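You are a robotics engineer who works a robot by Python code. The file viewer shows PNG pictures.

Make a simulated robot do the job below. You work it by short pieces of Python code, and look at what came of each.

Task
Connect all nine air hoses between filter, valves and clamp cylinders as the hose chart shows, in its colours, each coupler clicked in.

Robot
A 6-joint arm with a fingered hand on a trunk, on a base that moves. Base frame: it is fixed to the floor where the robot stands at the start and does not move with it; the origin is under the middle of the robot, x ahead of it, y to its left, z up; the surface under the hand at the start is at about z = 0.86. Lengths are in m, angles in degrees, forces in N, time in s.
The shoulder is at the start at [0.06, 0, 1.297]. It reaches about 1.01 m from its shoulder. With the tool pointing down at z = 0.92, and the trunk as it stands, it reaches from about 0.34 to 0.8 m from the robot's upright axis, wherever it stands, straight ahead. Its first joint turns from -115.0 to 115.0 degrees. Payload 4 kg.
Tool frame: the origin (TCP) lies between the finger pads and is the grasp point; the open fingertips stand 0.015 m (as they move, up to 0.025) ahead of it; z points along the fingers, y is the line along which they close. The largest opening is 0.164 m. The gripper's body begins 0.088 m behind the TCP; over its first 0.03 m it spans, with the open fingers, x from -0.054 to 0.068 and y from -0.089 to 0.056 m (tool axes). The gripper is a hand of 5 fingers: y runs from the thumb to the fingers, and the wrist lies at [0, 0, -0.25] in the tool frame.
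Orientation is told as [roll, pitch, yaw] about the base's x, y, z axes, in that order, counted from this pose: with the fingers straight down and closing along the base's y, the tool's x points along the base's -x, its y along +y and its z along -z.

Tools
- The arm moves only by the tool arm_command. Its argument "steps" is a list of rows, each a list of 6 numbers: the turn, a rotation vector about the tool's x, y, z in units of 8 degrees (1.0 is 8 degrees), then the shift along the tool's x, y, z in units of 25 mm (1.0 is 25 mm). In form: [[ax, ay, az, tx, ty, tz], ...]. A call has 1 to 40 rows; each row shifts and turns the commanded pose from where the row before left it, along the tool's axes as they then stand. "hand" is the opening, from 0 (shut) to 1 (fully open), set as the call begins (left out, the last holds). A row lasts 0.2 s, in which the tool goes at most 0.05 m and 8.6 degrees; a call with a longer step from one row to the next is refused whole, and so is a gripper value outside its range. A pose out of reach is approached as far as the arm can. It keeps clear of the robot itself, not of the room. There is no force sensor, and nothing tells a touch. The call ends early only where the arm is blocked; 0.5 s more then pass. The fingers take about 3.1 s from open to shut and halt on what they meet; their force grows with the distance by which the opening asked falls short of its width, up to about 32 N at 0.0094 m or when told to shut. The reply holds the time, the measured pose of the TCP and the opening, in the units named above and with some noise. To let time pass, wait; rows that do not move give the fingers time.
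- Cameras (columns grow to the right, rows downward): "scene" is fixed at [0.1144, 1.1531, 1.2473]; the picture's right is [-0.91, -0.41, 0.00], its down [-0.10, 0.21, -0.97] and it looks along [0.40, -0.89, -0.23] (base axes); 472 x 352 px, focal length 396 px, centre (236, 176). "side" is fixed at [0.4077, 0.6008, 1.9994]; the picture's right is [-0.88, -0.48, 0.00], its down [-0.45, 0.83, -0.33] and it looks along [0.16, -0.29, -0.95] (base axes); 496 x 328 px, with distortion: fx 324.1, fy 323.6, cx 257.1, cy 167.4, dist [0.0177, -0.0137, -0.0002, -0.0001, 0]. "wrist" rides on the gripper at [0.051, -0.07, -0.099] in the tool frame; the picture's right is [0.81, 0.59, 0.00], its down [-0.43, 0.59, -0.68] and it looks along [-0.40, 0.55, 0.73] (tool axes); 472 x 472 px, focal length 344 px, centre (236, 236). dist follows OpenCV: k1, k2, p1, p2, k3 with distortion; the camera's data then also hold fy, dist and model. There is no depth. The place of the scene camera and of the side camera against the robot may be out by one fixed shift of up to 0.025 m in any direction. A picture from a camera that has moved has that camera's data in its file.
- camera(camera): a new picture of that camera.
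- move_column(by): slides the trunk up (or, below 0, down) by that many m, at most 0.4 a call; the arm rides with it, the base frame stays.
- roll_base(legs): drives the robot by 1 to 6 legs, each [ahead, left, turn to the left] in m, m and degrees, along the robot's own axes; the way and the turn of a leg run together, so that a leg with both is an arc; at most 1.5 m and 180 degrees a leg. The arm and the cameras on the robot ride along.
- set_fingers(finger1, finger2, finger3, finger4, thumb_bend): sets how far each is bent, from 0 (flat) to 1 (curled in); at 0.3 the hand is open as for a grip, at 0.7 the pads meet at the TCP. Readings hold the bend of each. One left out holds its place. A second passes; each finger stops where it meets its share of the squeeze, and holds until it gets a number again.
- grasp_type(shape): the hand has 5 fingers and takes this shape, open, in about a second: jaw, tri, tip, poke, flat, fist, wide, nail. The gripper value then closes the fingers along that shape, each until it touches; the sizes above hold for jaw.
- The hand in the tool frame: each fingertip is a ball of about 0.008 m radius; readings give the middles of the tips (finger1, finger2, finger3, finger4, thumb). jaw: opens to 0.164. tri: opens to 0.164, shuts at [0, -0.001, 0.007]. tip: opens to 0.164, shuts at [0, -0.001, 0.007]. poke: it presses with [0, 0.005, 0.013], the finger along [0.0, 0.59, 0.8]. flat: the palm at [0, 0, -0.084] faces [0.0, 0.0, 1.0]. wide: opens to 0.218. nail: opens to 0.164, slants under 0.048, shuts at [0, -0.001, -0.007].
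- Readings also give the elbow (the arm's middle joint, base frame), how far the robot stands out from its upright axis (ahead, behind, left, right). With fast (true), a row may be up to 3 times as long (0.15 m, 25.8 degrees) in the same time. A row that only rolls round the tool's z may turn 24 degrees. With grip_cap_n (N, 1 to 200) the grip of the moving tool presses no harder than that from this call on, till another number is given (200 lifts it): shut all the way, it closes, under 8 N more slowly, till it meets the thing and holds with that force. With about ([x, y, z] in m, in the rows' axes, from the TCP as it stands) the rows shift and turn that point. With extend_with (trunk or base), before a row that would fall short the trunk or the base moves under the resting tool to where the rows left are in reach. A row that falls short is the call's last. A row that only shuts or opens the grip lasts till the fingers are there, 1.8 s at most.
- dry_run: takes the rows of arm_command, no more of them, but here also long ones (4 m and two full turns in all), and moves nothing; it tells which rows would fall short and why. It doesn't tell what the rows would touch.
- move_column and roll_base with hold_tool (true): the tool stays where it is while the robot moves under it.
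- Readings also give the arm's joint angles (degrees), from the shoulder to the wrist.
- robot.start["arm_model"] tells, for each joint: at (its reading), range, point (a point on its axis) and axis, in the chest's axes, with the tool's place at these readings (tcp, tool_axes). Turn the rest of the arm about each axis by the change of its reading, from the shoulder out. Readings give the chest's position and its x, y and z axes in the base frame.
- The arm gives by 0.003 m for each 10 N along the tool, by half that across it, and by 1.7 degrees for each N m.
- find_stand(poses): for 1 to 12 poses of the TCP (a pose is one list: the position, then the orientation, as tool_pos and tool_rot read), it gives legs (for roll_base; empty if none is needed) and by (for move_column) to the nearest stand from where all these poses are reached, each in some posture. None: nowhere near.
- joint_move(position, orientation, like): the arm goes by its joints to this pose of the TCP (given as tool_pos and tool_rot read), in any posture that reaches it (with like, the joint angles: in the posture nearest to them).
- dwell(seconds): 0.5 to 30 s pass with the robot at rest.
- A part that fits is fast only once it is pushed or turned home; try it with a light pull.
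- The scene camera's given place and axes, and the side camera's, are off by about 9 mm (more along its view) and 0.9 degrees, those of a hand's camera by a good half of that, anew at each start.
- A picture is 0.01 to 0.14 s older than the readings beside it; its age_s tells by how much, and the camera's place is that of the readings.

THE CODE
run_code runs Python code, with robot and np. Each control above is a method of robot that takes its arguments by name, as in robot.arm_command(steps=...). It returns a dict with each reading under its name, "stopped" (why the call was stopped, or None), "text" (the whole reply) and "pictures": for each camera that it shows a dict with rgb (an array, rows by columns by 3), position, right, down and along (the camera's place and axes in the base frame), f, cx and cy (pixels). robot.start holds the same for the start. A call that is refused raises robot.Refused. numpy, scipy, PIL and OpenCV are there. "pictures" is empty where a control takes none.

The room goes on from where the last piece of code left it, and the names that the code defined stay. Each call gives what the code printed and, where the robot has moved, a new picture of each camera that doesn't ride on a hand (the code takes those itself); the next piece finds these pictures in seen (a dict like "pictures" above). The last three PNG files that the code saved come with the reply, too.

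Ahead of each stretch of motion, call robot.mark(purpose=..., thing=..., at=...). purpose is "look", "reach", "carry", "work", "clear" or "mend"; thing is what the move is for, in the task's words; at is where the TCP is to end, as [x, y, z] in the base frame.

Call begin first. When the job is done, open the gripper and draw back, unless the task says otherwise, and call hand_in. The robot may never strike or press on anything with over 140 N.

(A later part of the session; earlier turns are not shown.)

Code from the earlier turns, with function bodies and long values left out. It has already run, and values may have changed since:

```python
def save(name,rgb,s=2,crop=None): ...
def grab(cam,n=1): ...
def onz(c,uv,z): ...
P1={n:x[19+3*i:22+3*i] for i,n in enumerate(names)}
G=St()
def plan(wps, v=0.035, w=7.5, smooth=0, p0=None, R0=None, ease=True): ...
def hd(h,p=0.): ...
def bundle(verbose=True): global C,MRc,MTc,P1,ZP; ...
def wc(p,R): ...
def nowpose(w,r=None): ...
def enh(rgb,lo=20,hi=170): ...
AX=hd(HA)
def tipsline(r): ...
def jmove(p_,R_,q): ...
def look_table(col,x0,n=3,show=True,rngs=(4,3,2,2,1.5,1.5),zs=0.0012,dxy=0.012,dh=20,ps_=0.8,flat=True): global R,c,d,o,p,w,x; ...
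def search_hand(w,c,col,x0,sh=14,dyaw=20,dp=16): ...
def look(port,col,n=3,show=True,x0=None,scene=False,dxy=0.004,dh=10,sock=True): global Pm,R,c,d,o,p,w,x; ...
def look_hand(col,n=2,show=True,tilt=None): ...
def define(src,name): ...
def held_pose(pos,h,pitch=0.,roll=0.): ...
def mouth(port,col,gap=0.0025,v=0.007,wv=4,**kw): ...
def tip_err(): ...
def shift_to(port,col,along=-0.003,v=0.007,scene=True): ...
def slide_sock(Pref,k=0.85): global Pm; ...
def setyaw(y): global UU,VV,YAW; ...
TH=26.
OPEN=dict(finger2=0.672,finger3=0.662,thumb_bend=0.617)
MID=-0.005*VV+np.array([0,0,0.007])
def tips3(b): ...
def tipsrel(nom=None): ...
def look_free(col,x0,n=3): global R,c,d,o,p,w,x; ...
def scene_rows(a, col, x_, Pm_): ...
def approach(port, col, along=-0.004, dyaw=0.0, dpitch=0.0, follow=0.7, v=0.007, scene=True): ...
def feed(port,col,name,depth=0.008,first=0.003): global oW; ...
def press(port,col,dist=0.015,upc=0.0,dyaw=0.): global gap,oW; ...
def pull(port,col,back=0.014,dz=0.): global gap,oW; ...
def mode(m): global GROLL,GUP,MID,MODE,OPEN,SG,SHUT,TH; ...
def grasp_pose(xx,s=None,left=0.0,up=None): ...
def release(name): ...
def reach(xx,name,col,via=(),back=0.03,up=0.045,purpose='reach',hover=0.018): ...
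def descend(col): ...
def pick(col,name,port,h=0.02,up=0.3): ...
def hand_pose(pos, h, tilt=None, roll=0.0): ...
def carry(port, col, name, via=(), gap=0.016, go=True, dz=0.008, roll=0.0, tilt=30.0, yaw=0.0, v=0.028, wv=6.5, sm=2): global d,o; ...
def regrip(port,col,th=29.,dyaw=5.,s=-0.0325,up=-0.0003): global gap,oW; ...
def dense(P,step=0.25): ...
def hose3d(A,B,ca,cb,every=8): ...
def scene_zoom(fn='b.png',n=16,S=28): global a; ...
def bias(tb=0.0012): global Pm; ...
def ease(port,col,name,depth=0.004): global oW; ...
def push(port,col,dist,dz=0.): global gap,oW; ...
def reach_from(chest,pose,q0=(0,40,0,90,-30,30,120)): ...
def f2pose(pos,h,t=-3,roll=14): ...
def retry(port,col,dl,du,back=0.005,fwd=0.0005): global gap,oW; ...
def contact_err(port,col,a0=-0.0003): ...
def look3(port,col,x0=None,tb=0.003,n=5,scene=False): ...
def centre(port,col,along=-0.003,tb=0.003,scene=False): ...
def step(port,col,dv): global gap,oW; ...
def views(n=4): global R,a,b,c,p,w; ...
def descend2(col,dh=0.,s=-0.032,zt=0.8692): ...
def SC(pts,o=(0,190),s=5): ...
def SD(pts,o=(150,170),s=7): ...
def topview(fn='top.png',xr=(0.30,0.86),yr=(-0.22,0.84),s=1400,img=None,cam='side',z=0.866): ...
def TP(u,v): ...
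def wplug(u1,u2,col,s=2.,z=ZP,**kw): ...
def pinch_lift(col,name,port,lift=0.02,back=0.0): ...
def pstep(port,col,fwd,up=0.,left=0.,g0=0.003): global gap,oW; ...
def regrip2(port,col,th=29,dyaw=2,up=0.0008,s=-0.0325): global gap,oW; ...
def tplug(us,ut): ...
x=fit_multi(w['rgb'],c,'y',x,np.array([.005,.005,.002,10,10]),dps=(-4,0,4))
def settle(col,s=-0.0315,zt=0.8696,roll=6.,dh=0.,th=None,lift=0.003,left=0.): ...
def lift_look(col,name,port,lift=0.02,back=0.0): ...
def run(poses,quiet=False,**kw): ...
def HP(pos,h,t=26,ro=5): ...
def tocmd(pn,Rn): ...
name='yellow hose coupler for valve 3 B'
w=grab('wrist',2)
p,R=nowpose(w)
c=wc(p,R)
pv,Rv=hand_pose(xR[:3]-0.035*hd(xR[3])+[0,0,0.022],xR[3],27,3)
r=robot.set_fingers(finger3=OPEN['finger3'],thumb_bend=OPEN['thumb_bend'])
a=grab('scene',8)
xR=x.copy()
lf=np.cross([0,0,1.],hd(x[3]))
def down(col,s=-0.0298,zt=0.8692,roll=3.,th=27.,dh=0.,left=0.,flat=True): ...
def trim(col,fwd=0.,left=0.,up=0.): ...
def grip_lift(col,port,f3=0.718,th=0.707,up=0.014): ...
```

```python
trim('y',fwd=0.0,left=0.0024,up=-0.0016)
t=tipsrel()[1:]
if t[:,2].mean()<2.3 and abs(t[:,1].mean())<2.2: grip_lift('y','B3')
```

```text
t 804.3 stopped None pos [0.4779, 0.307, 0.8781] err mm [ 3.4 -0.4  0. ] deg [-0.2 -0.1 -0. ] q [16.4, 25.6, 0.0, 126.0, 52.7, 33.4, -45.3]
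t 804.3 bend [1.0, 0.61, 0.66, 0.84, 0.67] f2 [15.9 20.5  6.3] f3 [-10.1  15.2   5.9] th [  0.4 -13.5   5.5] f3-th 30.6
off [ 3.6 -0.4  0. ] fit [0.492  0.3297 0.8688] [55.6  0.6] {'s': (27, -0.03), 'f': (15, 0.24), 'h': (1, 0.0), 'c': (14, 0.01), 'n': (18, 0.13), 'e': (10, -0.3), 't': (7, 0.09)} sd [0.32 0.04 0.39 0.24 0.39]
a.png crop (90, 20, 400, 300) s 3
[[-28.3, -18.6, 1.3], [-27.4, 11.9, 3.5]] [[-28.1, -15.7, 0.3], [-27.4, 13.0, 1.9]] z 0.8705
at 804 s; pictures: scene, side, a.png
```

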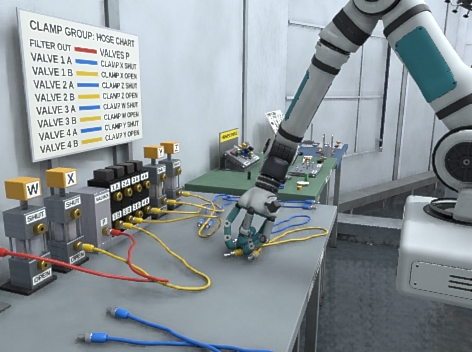

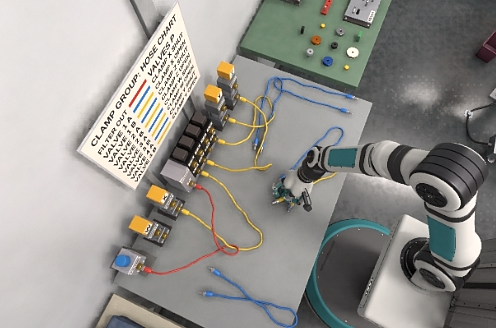

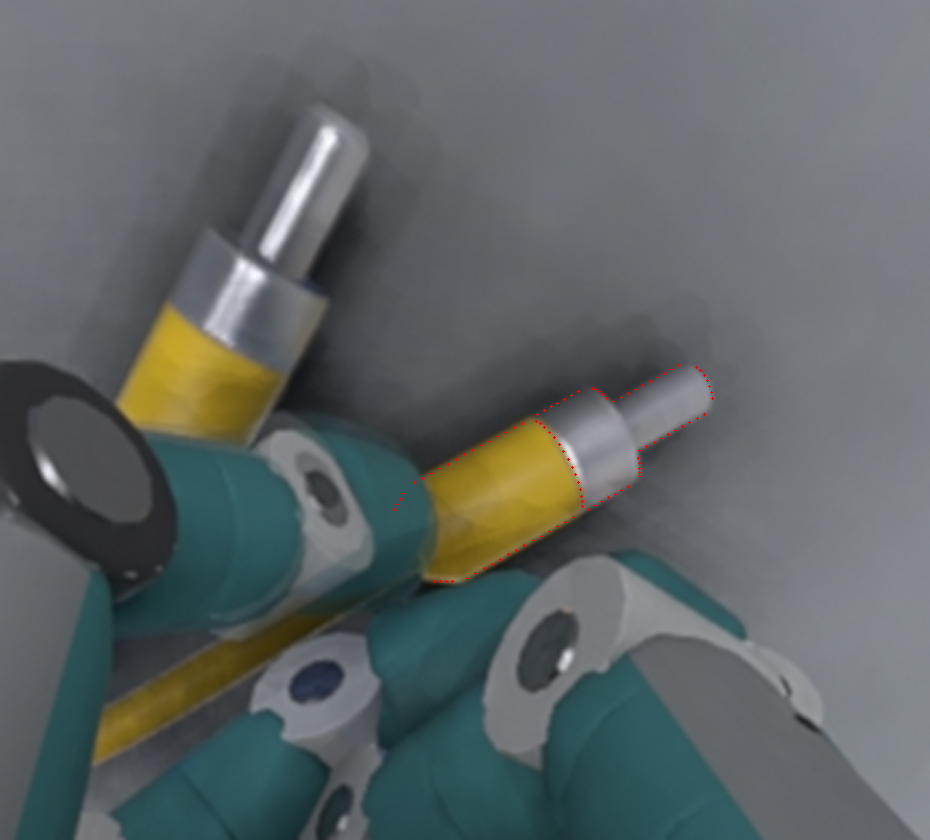

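```python
r=run(plan([(G.p-hd(x[3])*0.0012+[0,0,0.0008],G.R,0.002)])); tipsline(r)
grip_lift('y','B3')
```

```text
t 805.1 stopped None pos [0.4759, 0.3075, 0.8774] err mm [ 2.   1.1 -1.5] deg [ 0.2  0.  -0. ] q [16.7, 25.6, 0.0, 126.2, 53.1, 33.7, -45.9]
t 805.1 bend [1.0, 0.61, 0.67, 0.84, 0.69] f2 [15.9 20.5  6.3] f3 [-9.  12.   5.3] th [ -0.4 -10.3   2.1] f3-th 24.1
t 806.5 bend [1.0, 0.61, 0.69, 0.84, 0.74] f2 [15.9 20.5  6.3] f3 [-6.   9.8  5.9] th [ 0.1 -1.2 -0.1] f3-th 13.9
t 808.0 stopped None pos [0.4774, 0.3078, 0.8906] err mm [ 3.5  1.4 -2.3] deg [ 0.2  0.1 -0.1] q [16.6, 23.7, 0.0, 126.3, 50.9, 34.8, -43.2]
t 808.0 bend [1.0, 0.61, 0.7, 0.84, 0.7] f2 [15.9 20.5  6.3] f3 [-4.9  8.9  5. ] th [-0.4 -5.9  3.8] f3-th 15.5
costs [(134.1, np.float64(8.0)), (134.5, np.float64(3.7)), (134.7, np.float64(-2.0)), (136.2, np.float64(12.9)), (136.4, np.float64(3.6))] fit [0.4904 0.3321 0.8883] [64.6  6.2] {'s': (0, None), 'f': (0, None), 'h': (0, None), 'c': (6, 0.01), 'n': (0, None), 'e': (2, -0.01), 't': (0, None)} sd [1.93 0.37 2.45 4.5  7.94]
inhand [22.7  4.9 14.3] tilt 21.1 yaw 9.3
f2 s -7.1 left -16.0 up 6.8 (17.4); f3 s -28.3 left -7.8 up -0.4 (7.8); th s -26.5 left 7.6 up 0.7 (7.6);
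at 808 s; pictures: scene, side, a.png, c.png
```

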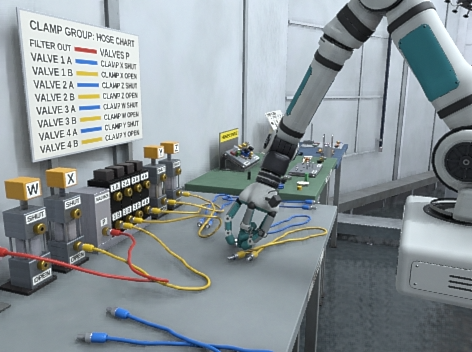

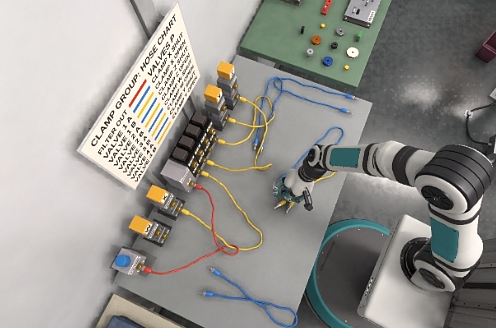

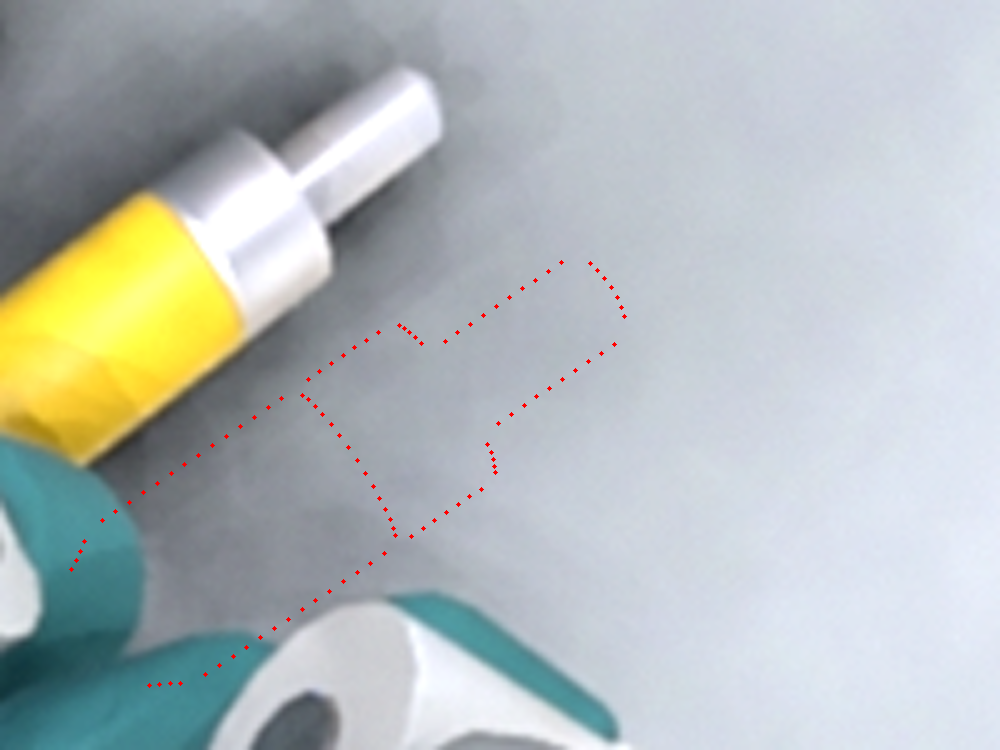

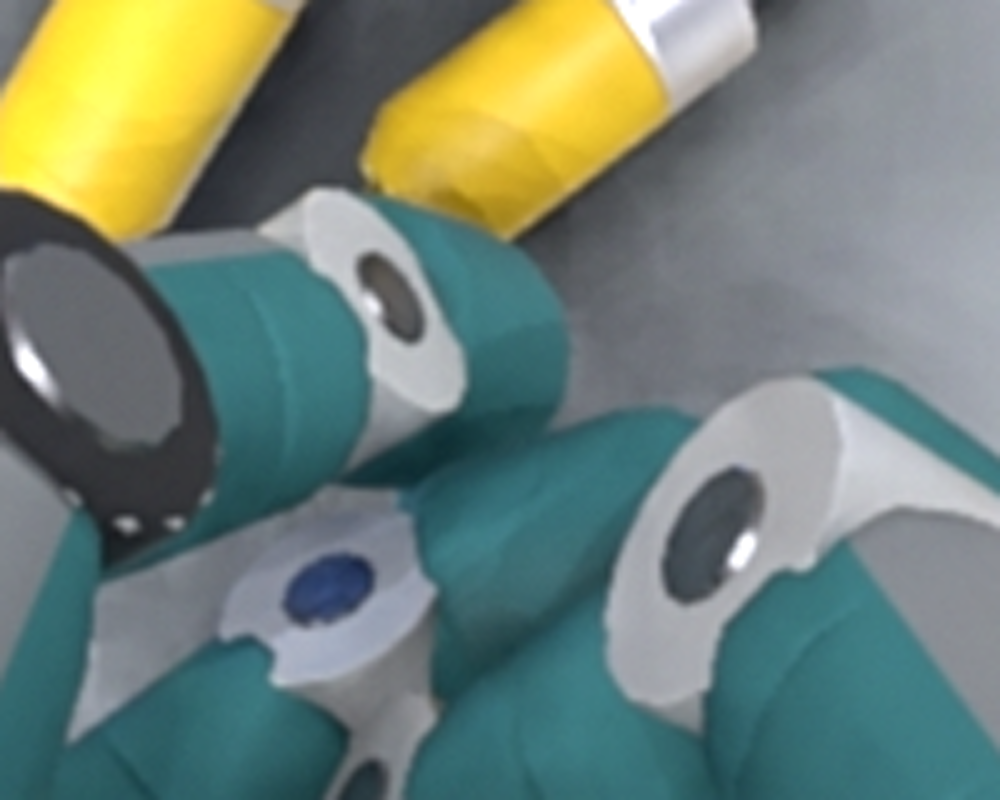

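```python
robot.mark(purpose='mend',thing=name,at=[float(v) for v in G.p])
r=robot.set_fingers(finger3=OPEN['finger3'],thumb_bend=OPEN['thumb_bend']); G.last=r; tipsline(r)
w=grab('wrist',2); p,R=nowpose(w); c=wc(p,R); save('b.png',enh(w['rgb'],5,200),3,(60,20,400,300))
look_table('y',np.r_[0.484,0.335,ZP,66,0],dxy=0.012,dh=16,zs=0.002,ps_=2); a=grab('scene',8); save('c.png',a['rgb'],14,(200,215,290,275))
```

```text
t 809.2 bend [1.0, 0.61, 0.66, 0.84, 0.68] f2 [15.9 20.5  6.3] f3 [-9.5 13.5  6.8] th [  0.3 -14.8   6. ] f3-th 30.0
off [ 3.2  1.9 -2.3] fit [0.4807 0.3393 0.8689] [64.9  1.5] {'s': (27, -0.03), 'f': (15, 0.15), 'h': (0, None), 'c': (14, 0.13), 'n': (18, 0.14), 'e': (10, -0.25), 't': (7, 0.42)} sd [0.27 0.07 0.42 0.25 0.49]
a.png crop (90, 20, 400, 300) s 3
at 809 s; pictures: scene, side, b.png, a.png, c.png
```

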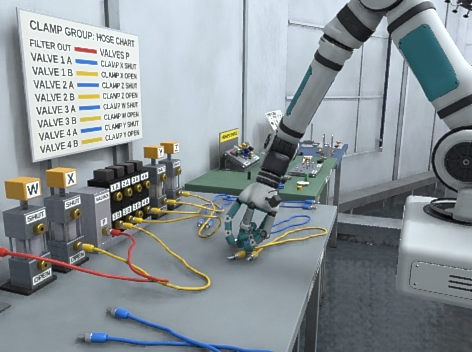

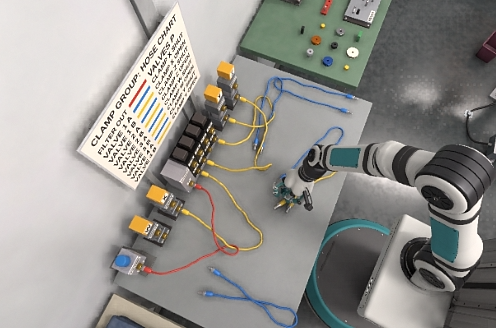

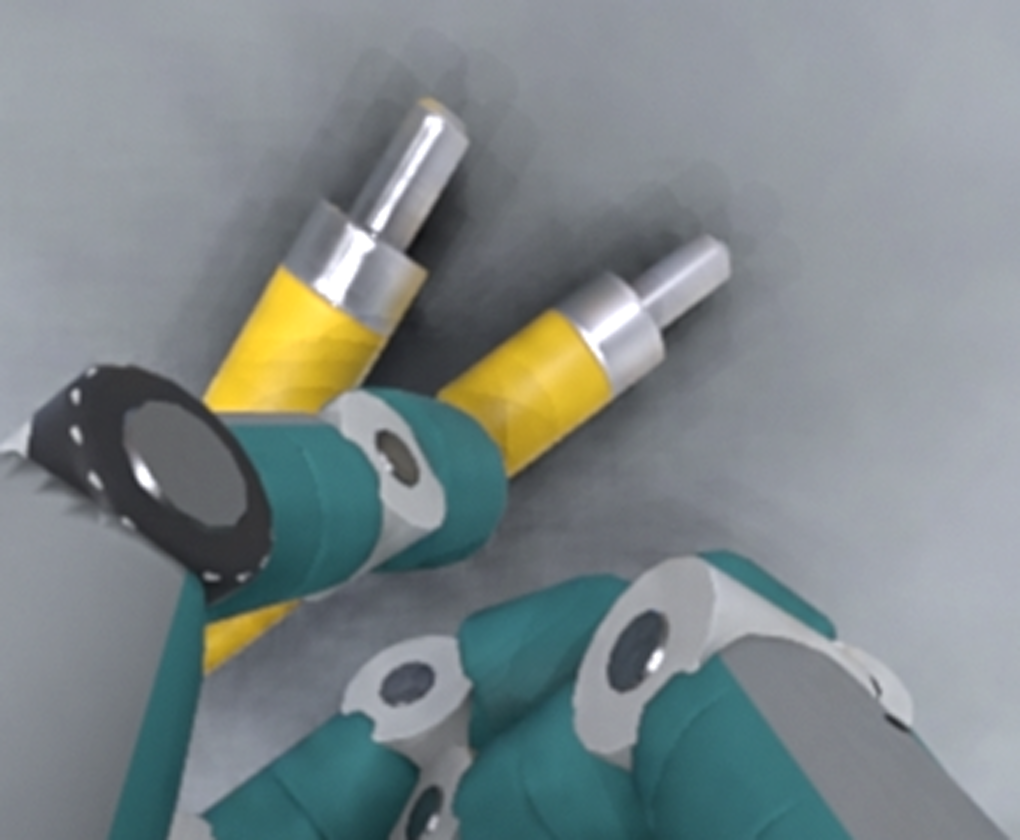

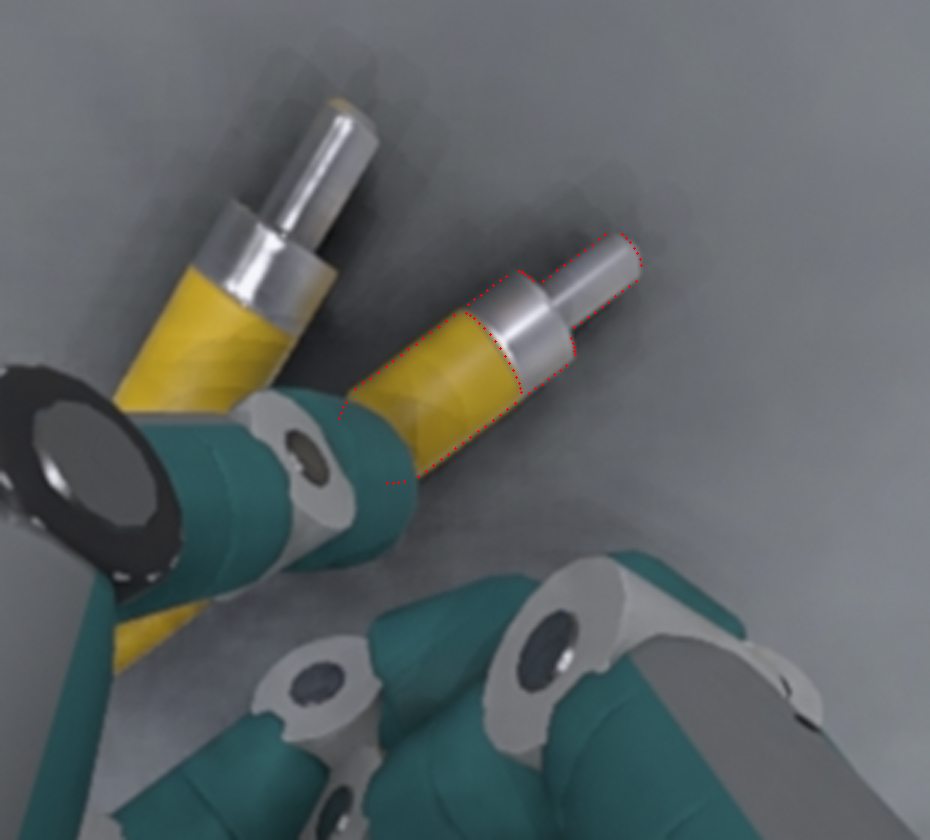

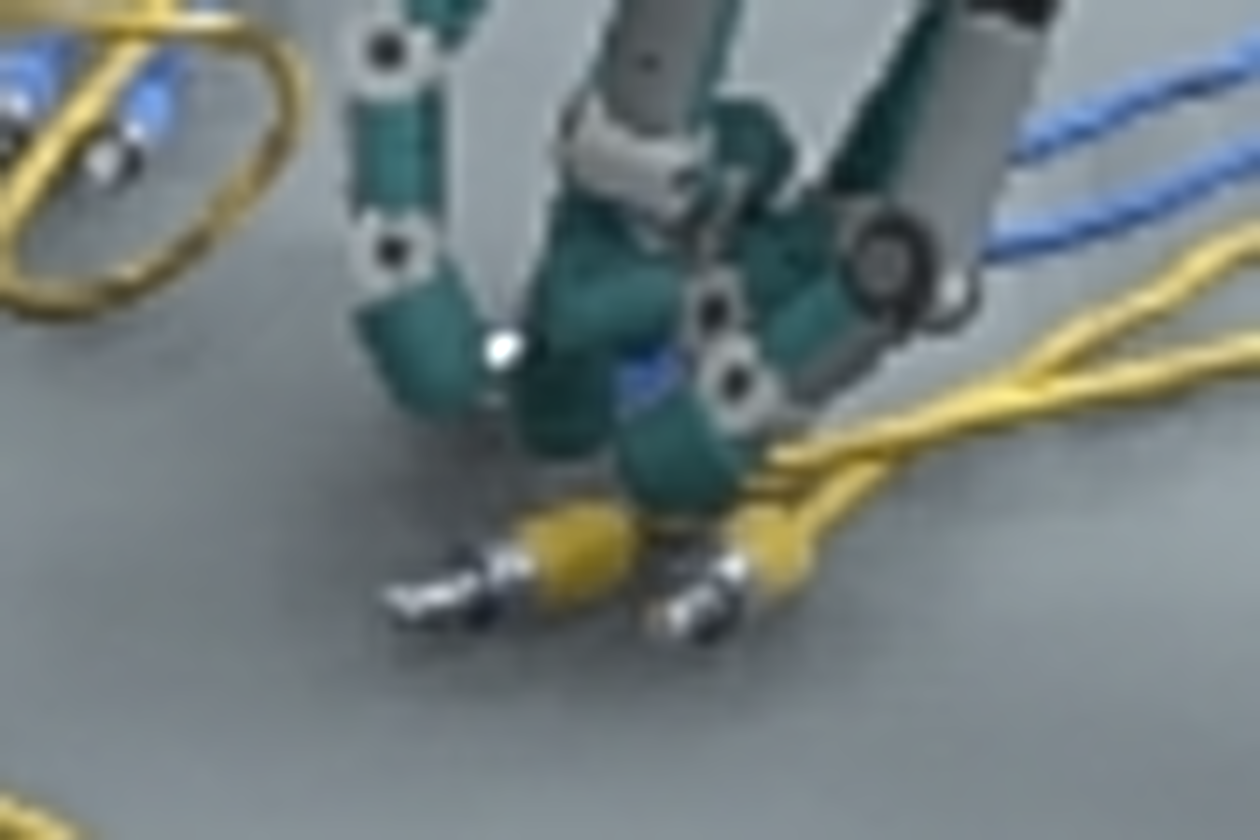

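```python
xR=x.copy()
for u in [(355,120),(285,245),(240,305),(165,400)]: print(onz(c,np.array(u)/3+[90,20],ZP).round(4))
hh=86.; lf=np.cross([0,0,1.],hd(hh)); thp=np.array([0.4640,0.3395,0]); M=thp-lf*0.0149+hd(hh)*0.0016; M[2]=0.8742
robot.mark(purpose='mend',thing='twin yellow coupler, to make room',at=[float(M[0]),float(M[1]),0.88])
pg,Rg=tocmd(*hand_pose(M,hh,24,4))
r=run(plan([(G.p+[0,0,0.01],G.R,0.01),(pg+[0,0,0.02],Rg,0.014)],smooth=0.8))
r=robot.set_fingers(finger3=0.625); G.last=r
r=run(plan([(pg,Rg,0.007)],smooth=0.6)); tipsline(r)
r=robot.set_fingers(thumb_bend=0.44); G.last=r; tipsline(r)
w=grab('wrist',2); p,R=nowpose(w); c=wc(p,R); save('a.png',enh(w['rgb'],5,200),2); a=grab('scene',8); save('c.png',a['rgb'],14,(200,215,290,275))
```

```text
[0.4486 0.3533 0.8685]
[0.4482 0.3368 0.8685]
[0.4467 0.3279 0.8685]
[0.444  0.3133 0.8685]
t 811.1 stopped None pos [0.4801, 0.3381, 0.9012] err mm [ 3.6 -0.  -3. ] deg [ 0.1  0.1 -0.2] q [11.1, 27.5, 0.0, 115.9, 32.1, 48.0, -48.1]
t 813.2 stopped None pos [0.4796, 0.3383, 0.8814] err mm [ 3.1  0.2 -2.8] deg [ 0.2  0.1 -0.3] q [11.0, 30.1, 0.0, 115.8, 33.4, 46.0, -49.8]
t 813.2 bend [1.0, 0.61, 0.62, 0.84, 0.66] f2 [15.9 20.5  6.3] f3 [-14.   20.    6.8] th [ -0.7 -16.4   6.3] f3-th 38.8
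t 814.2 bend [1.0, 0.61, 0.62, 0.84, 0.43] f2 [15.9 20.5  6.3] f3 [-14.   20.    6.8] th [  0.2 -59.8   7.7] f3-th 81.1
at 815 s; pictures: scene, side, a.png, c.png
```

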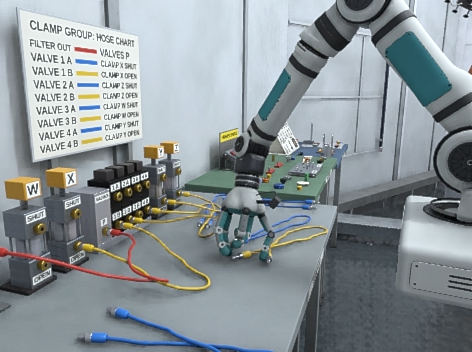

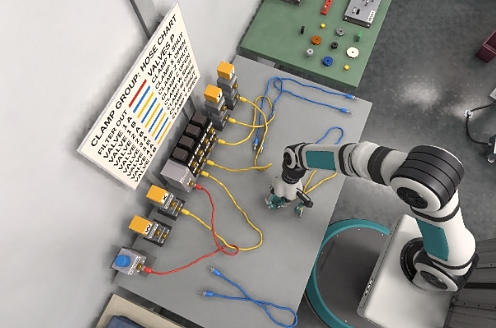

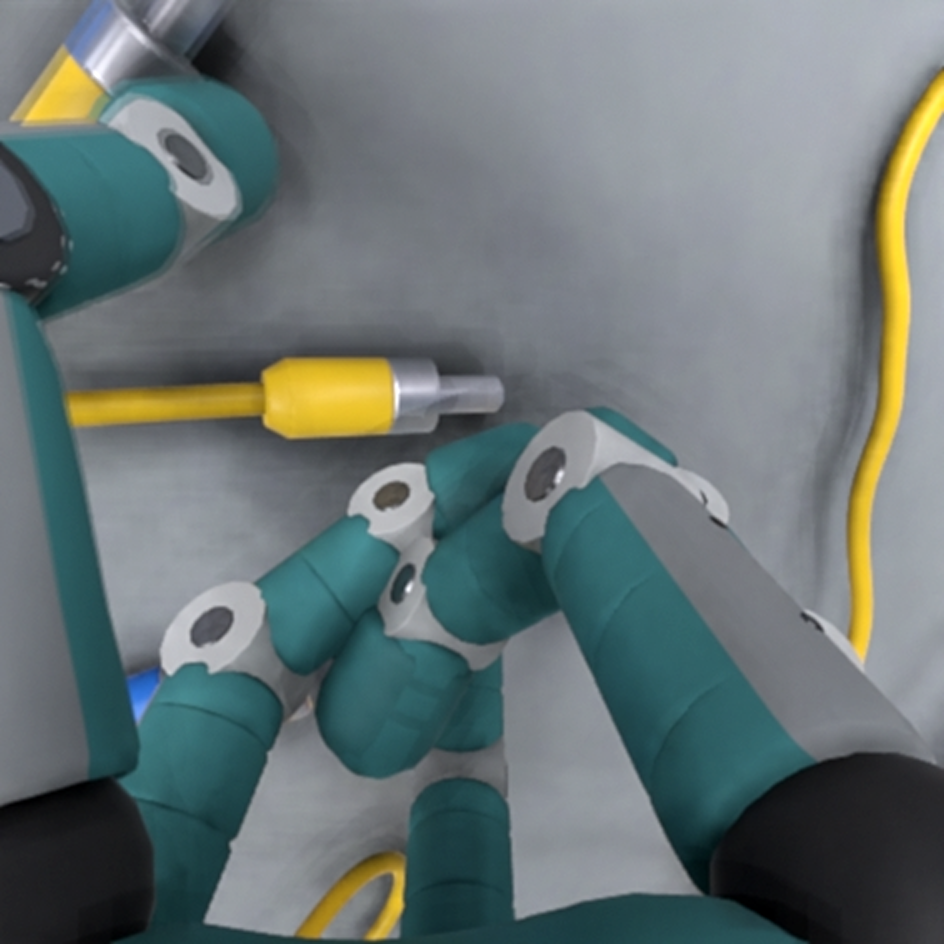

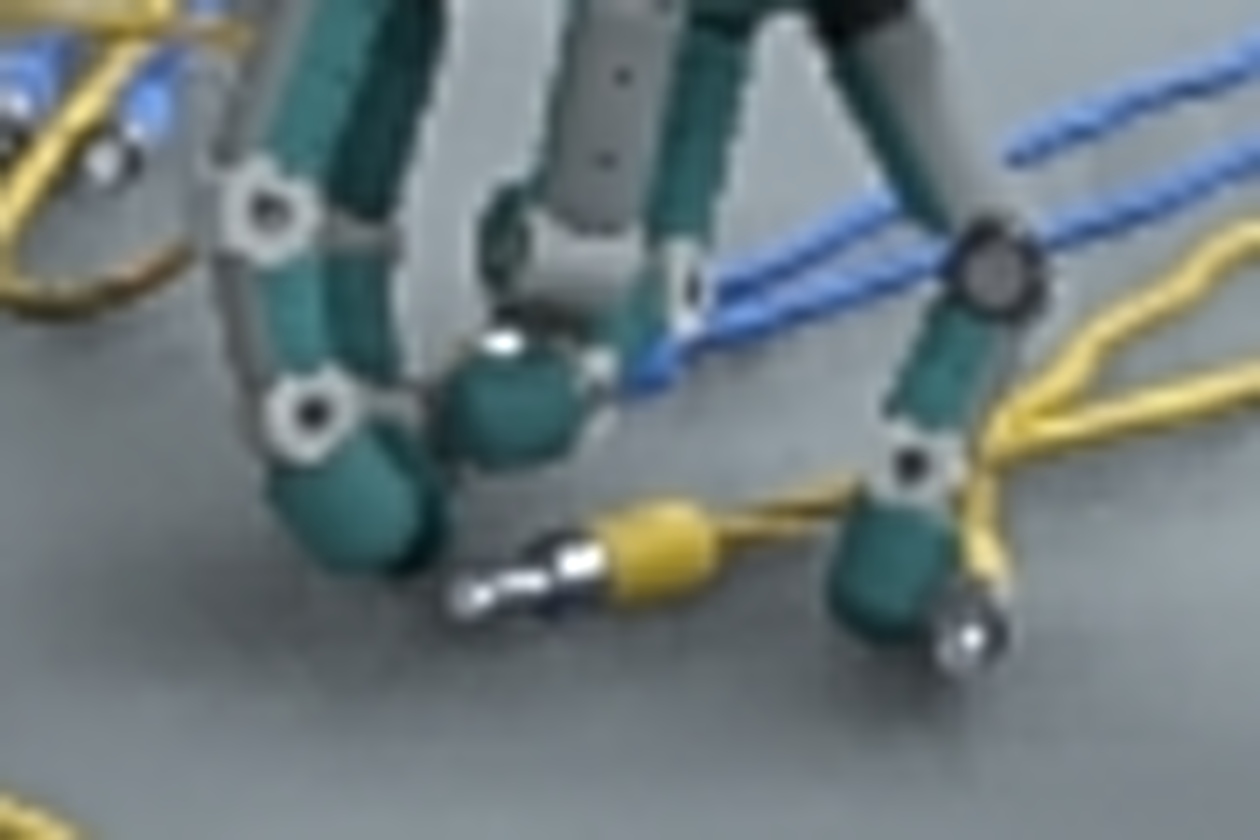

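```python
wplug((330,398),(500,393),'y',zs=0.002,ps_=2,show=False); xR=x.copy(); print(xR)
robot.mark(purpose='reach',thing=name,at=[float(v) for v in grasp_pose(xR)[0]])
r=robot.set_fingers(thumb_bend=0.60); G.last=r
pv,Rv=tocmd(*hand_pose(xR[:3]-0.033*hd(xR[3])+[0,0,0.017],xR[3],27,4))
r=run(plan([(G.p+[0,0,0.014],G.R,0.010),(pv,Rv,0.014)],v=0.02,smooth=1))
r=robot.set_fingers(finger3=OPEN['finger3'],thumb_bend=OPEN['thumb_bend']); G.last=r; tipsline(r)
look_table('y',xR,dxy=0.008,dh=12,zs=0.002,ps_=3); print(x,tipsrel().round(1))
```

```text
off [ 2.8  1.4 -2.3] fit [0.4698 0.3323 0.869 ] [57.8  2.3] {'s': (28, -0.14), 'f': (15, 0.09), 'h': (8, 0.23), 'c': (14, -0.14), 'n': (20, -0.14), 'e': (10, -0.12), 't': (7, 0.05)} sd [0.13 0.03 0.24 0.19 0.4 ]
[ 0.46979498  0.33226831  0.86899443 57.77973812  2.33026021]
t 817.3 stopped None pos [0.4519, 0.3032, 0.8932] err mm [ 2.1  1.  -2.8] deg [-0.1  0.1  0.1] q [18.6, 22.0, 0.0, 128.6, 48.8, 37.0, -45.4]
t 818.2 bend [1.0, 0.61, 0.66, 0.84, 0.67] f2 [15.9 20.5  6.3] f3 [-9.4 12.9  7. ] th [ -0.2 -16.    6.5] f3-th 30.3
off [ 2.3  0.6 -2.7] fit [0.4694 0.332  0.8679] [57.6  1.5] {'s': (28, -0.1), 'f': (15, 0.24), 'h': (5, 0.24), 'c': (14, 0.0), 'n': (20, 0.04), 'e': (10, -0.31), 't': (7, 0.25)} sd [0.27 0.06 0.38 0.24 0.43]
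a.png crop (90, 20, 400, 300) s 3
[ 0.46936628  0.33199498  0.86785182 57.62286378  1.50583642] [[-10.9 -15.7  28.8]
 [-34.5 -15.6  16.8]
 [-35.1  14.6  19.2]]
at 818 s; pictures: scene, side, a.png
```

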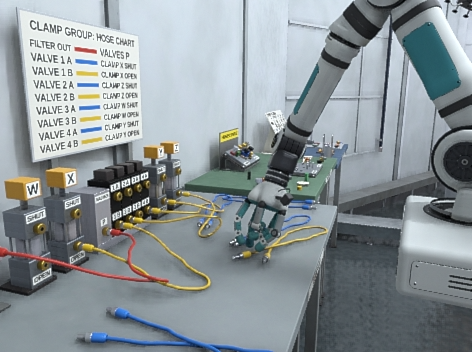

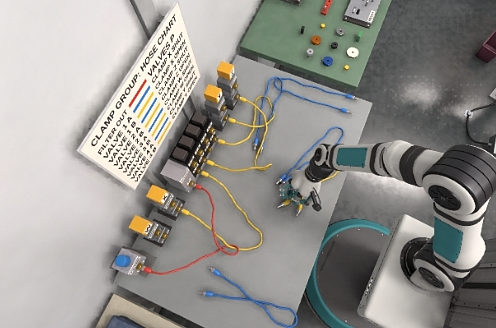

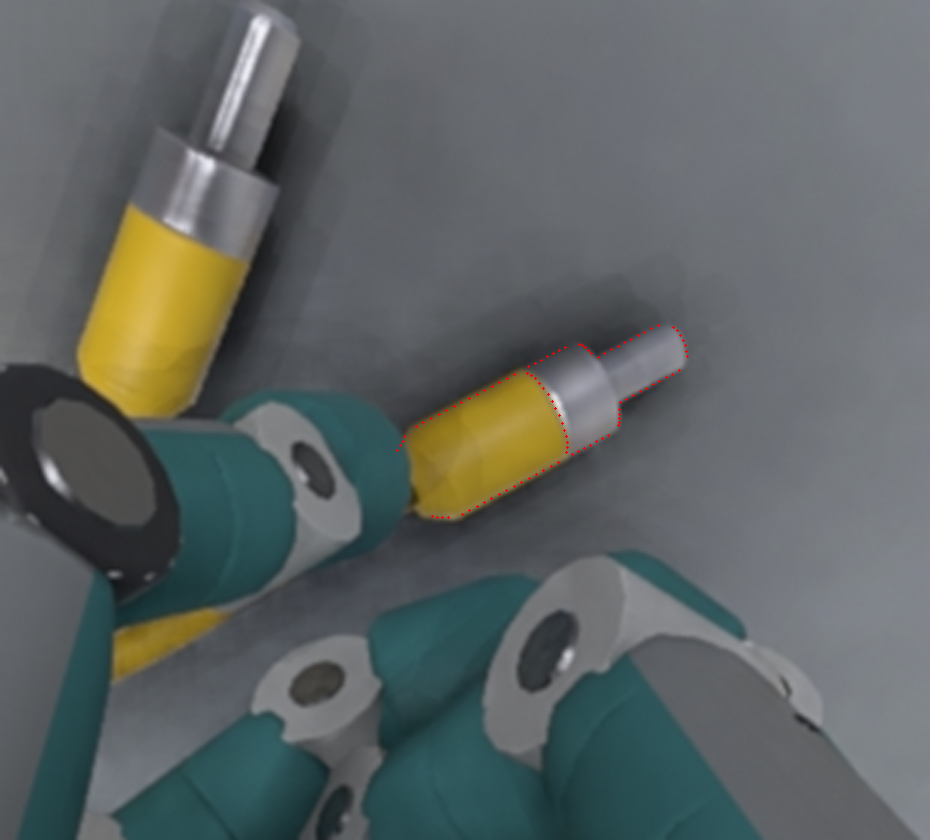

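```python
down('y',s=-0.0300,zt=0.8690,roll=4,left=0.0005)
```

```text
t 819.7 stopped None pos [0.4536, 0.3052, 0.8775] err mm [ 2.7 -0.4 -1.8] deg [-0.3 -0.1  0.1] q [18.0, 24.3, 0.0, 128.5, 51.7, 35.1, -47.8]
t 819.7 bend [1.0, 0.61, 0.67, 0.84, 0.67] f2 [15.9 20.5  6.3] f3 [-8.5 12.7  5.9] th [ -0.2 -16.    6.5] f3-th 29.9
off [ 3.1  0.8 -1.7] fit [0.4695 0.332  0.868 ] [57.6  0.9] {'s': (28, -0.07), 'f': (15, 0.25), 'h': (6, 0.17), 'c': (14, 0.01), 'n': (20, 0.1), 'e': (10, -0.41), 't': (7, 0.15)} sd [0.23 0.04 0.3  0.22 0.36]
a.png crop (90, 20, 400, 300) s 3
[[-31.0, -14.8, 2.0], [-31.6, 15.0, 3.0]] [[-31.5, -14.8, 0.5], [-30.9, 13.9, 2.7]] z 0.87
at 820 s; pictures: scene, side, a.png
```

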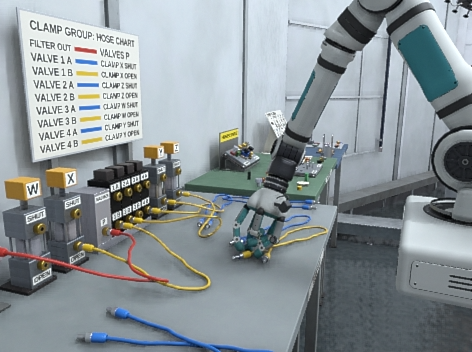

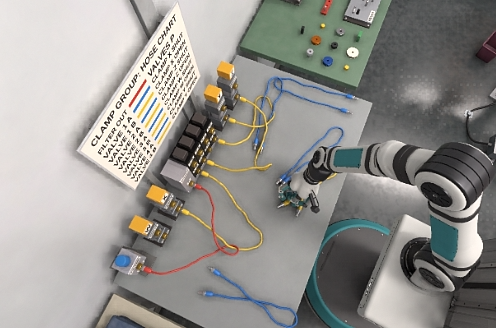

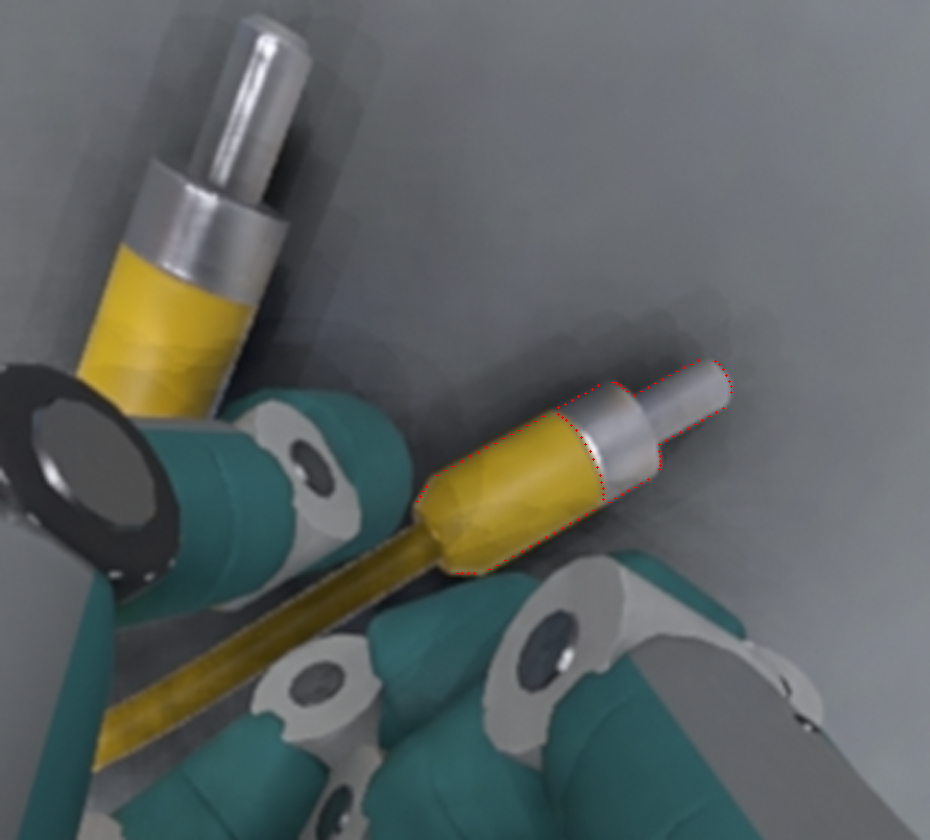

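```python
r=run(plan([(G.p+[0,0,-0.0007],G.R,0.002)])); grip_lift('y','B3')
```

```text
t 820.4 stopped None pos [0.4537, 0.3055, 0.8778] err mm [ 2.8 -0.1 -0.8] deg [-0.2 -0.2  0.1] q [18.0, 24.3, 0.0, 128.5, 51.8, 35.1, -47.9]
t 821.7 bend [1.0, 0.61, 0.7, 0.84, 0.7] f2 [15.9 20.5  6.3] f3 [-6.   4.4  6.6] th [  0.1 -10.8   9.1] f3-th 16.6
t 822.9 stopped None pos [0.4537, 0.3071, 0.8904] err mm [ 2.8  1.5 -2.2] deg [0.1 0.1 0.1] q [18.2, 22.5, 0.0, 128.7, 50.1, 36.6, -45.7]
t 822.9 bend [1.0, 0.61, 0.7, 0.84, 0.7] f2 [15.9 20.5  6.3] f3 [-5.8  1.   7.9] th [ -0.1 -13.3   9.3] f3-th 15.5
costs [(31.1, np.float64(-8.4)), (31.1, np.float64(-8.4)), (31.1, np.float64(-8.4)), (31.1, np.float64(-8.4)), (31.1, np.float64(-8.4))] fit [0.4665 0.3333 0.8752] [55.3 -8.4] {'s': (27, -0.04), 'f': (15, 0.21), 'h': (4, 0.02), 'c': (14, -0.13), 'n': (19, 0.13), 'e': (10, -0.23), 't': (7, 0.15)} sd [0.25 0.05 0.35 0.2  0.31]
inhand [19.2  4.  26.6] tilt 35.2 yaw -2.9
f2 s -9.3 left -17.2 up 17.8 (24.7); f3 s -30.7 left -6.4 up 1.1 (6.5); th s -29.8 left 9.0 up 0.5 (9.0);
at 823 s; pictures: scene, side, a.png, c.png
```

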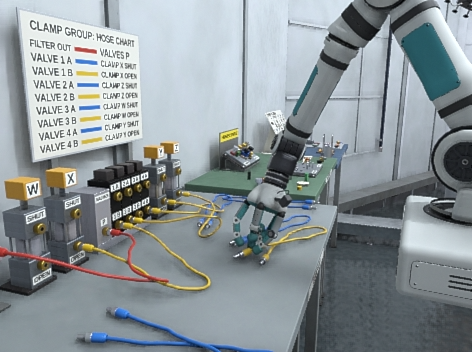

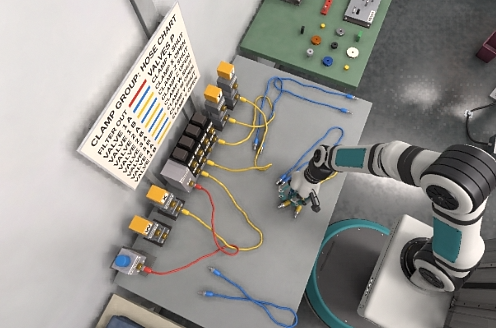

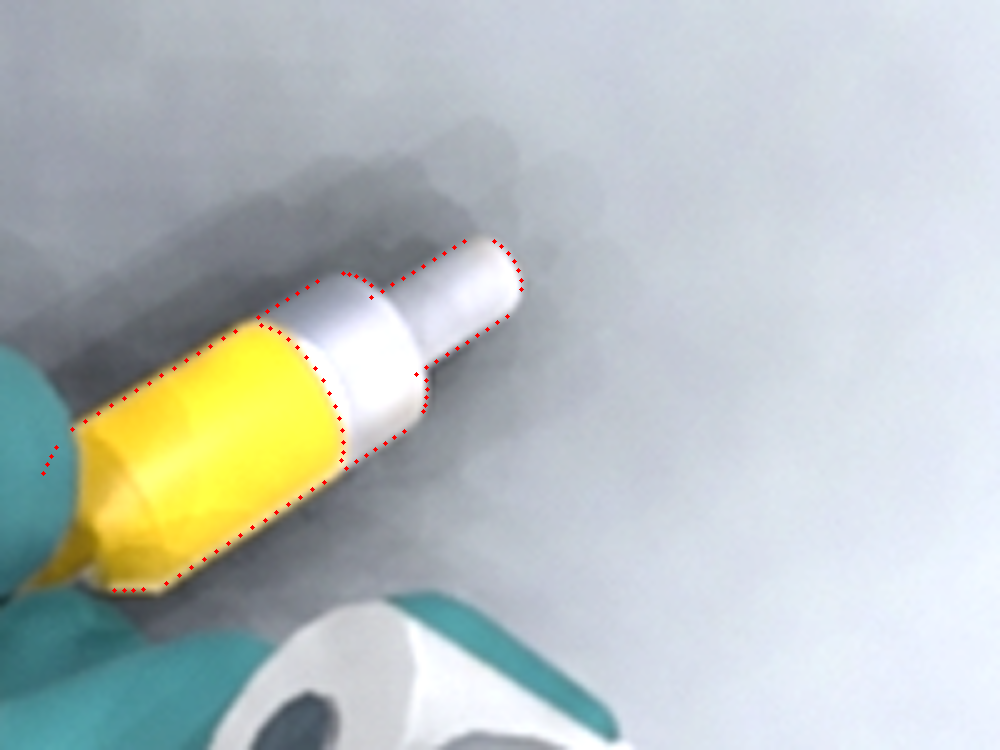

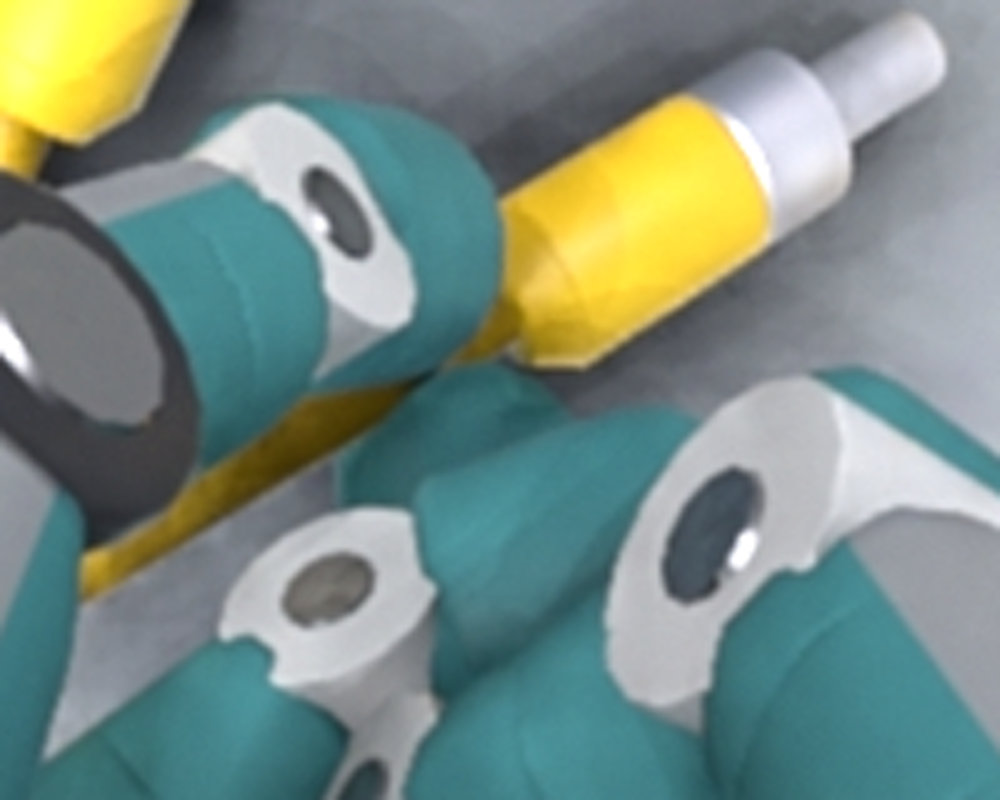

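```python
via=[([0.475,0.322,0.905],52,29,3),([0.53,0.345,0.935],38,31,1),([0.61,0.355,0.955],20,32,0),([0.675,0.315,0.955],8,31,0)]
ps=carry('B3','y',name,via=via,gap=0.016,dz=0.022,tilt=30,yaw=0,v=0.02,wv=4.5,go=False)
```

```text
rows 21 min [  2.  18.   0.  94.  18.  16. -45.] max [ 18.  40.   0. 129.  60.  36.  45.] end [ 5. 40.  0. 94. 18. 18. 45.] err 0.0 maxstep 10.2
[[ 0.454  0.308  0.895 54.788]
 [ 0.494  0.329  0.923 45.935]
 [ 0.543  0.346  0.946 34.366]
 [ 0.599  0.352  0.96  22.138]
 [ 0.65   0.329  0.963 12.366]
 [ 0.692  0.295  0.949  6.509]
 [ 0.715  0.283  0.925  5.5  ]]
at 823 s; pictures: none, as the robot has not moved
```

```python
ps=carry('B3','y',name,via=via,gap=0.016,dz=0.022,tilt=30,yaw=0,v=0.02,wv=4.5,go=True); topview(); a=grab('scene',4); save('b.png',a['rgb'],5,(30,160,330,340))
```

```text
rows 21 min [  2.  18.   0.  94.  18.  16. -45.] max [ 18.  40.   0. 129.  60.  36.  45.] end [ 5. 40.  0. 94. 18. 18. 45.] err 0.0 maxstep 10.2
[[ 0.454  0.308  0.895 54.788]
 [ 0.494  0.329  0.923 45.935]
 [ 0.543  0.346  0.946 34.366]
 [ 0.599  0.352  0.96  22.138]
 [ 0.65   0.329  0.963 12.366]
 [ 0.692  0.295  0.949  6.509]
 [ 0.715  0.283  0.925  5.5  ]]
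t 828.0 stopped None pos [0.723, 0.2822, 0.9152] err mm [ 1.6 -0.9 -2.3] deg [ 0.1 -0.1  0.1] q [5.7, 39.7, 0.0, 93.8, 19.4, 17.8, 43.8]
t 828.0 bend [1.0, 0.61, 0.7, 0.84, 0.7] f2 [15.9 20.5  6.3] f3 [-4.5  1.9  8. ] th [ -0.1 -13.3   9.3] f3-th 15.9
costs [(36.7, np.float64(-7.5)), (36.7, np.float64(-7.5)), (36.7, np.float64(-7.5)), (36.7, np.float64(-7.5)), (36.9, np.float64(-7.5))] fit [0.7539 0.2871 0.9003] [ 2.4 -7.5] {'s': (28, -0.01), 'f': (15, 0.2), 'h': (4, 0.31), 'c': (14, -0.52), 'n': (19, -0.11), 'e': (10, -0.19), 't': (7, 0.24)} sd [0.23 0.23 0.37 0.22 0.3 ]
inhand [18.3  5.  28.2] tilt 37.5 yaw -3.2
f2 s -10.5 left -16.1 up 18.9 (24.8); f3 s -30.0 left -5.8 up 2.2 (6.2); th s -30.6 left 10.0 up 0.9 (10.1); 
sock [0.7906 0.2911 0.911 ] d [-1.2  1.   1.1] {'o': (6, 0.42), 'r': (6, -0.96), 'd': (24, 0.17)} sd [0.3  0.18 0.3 ]
  vs map [-1.2  1.   1.1]
tip-sock along,left,up mm [-13.3  -1.7 -13.8] yaw -3.1 pitch -7.5
entry err [-13.2  -1.6 -13.5]
at 828 s; pictures: scene, side, a.png, top.png, b.png
```

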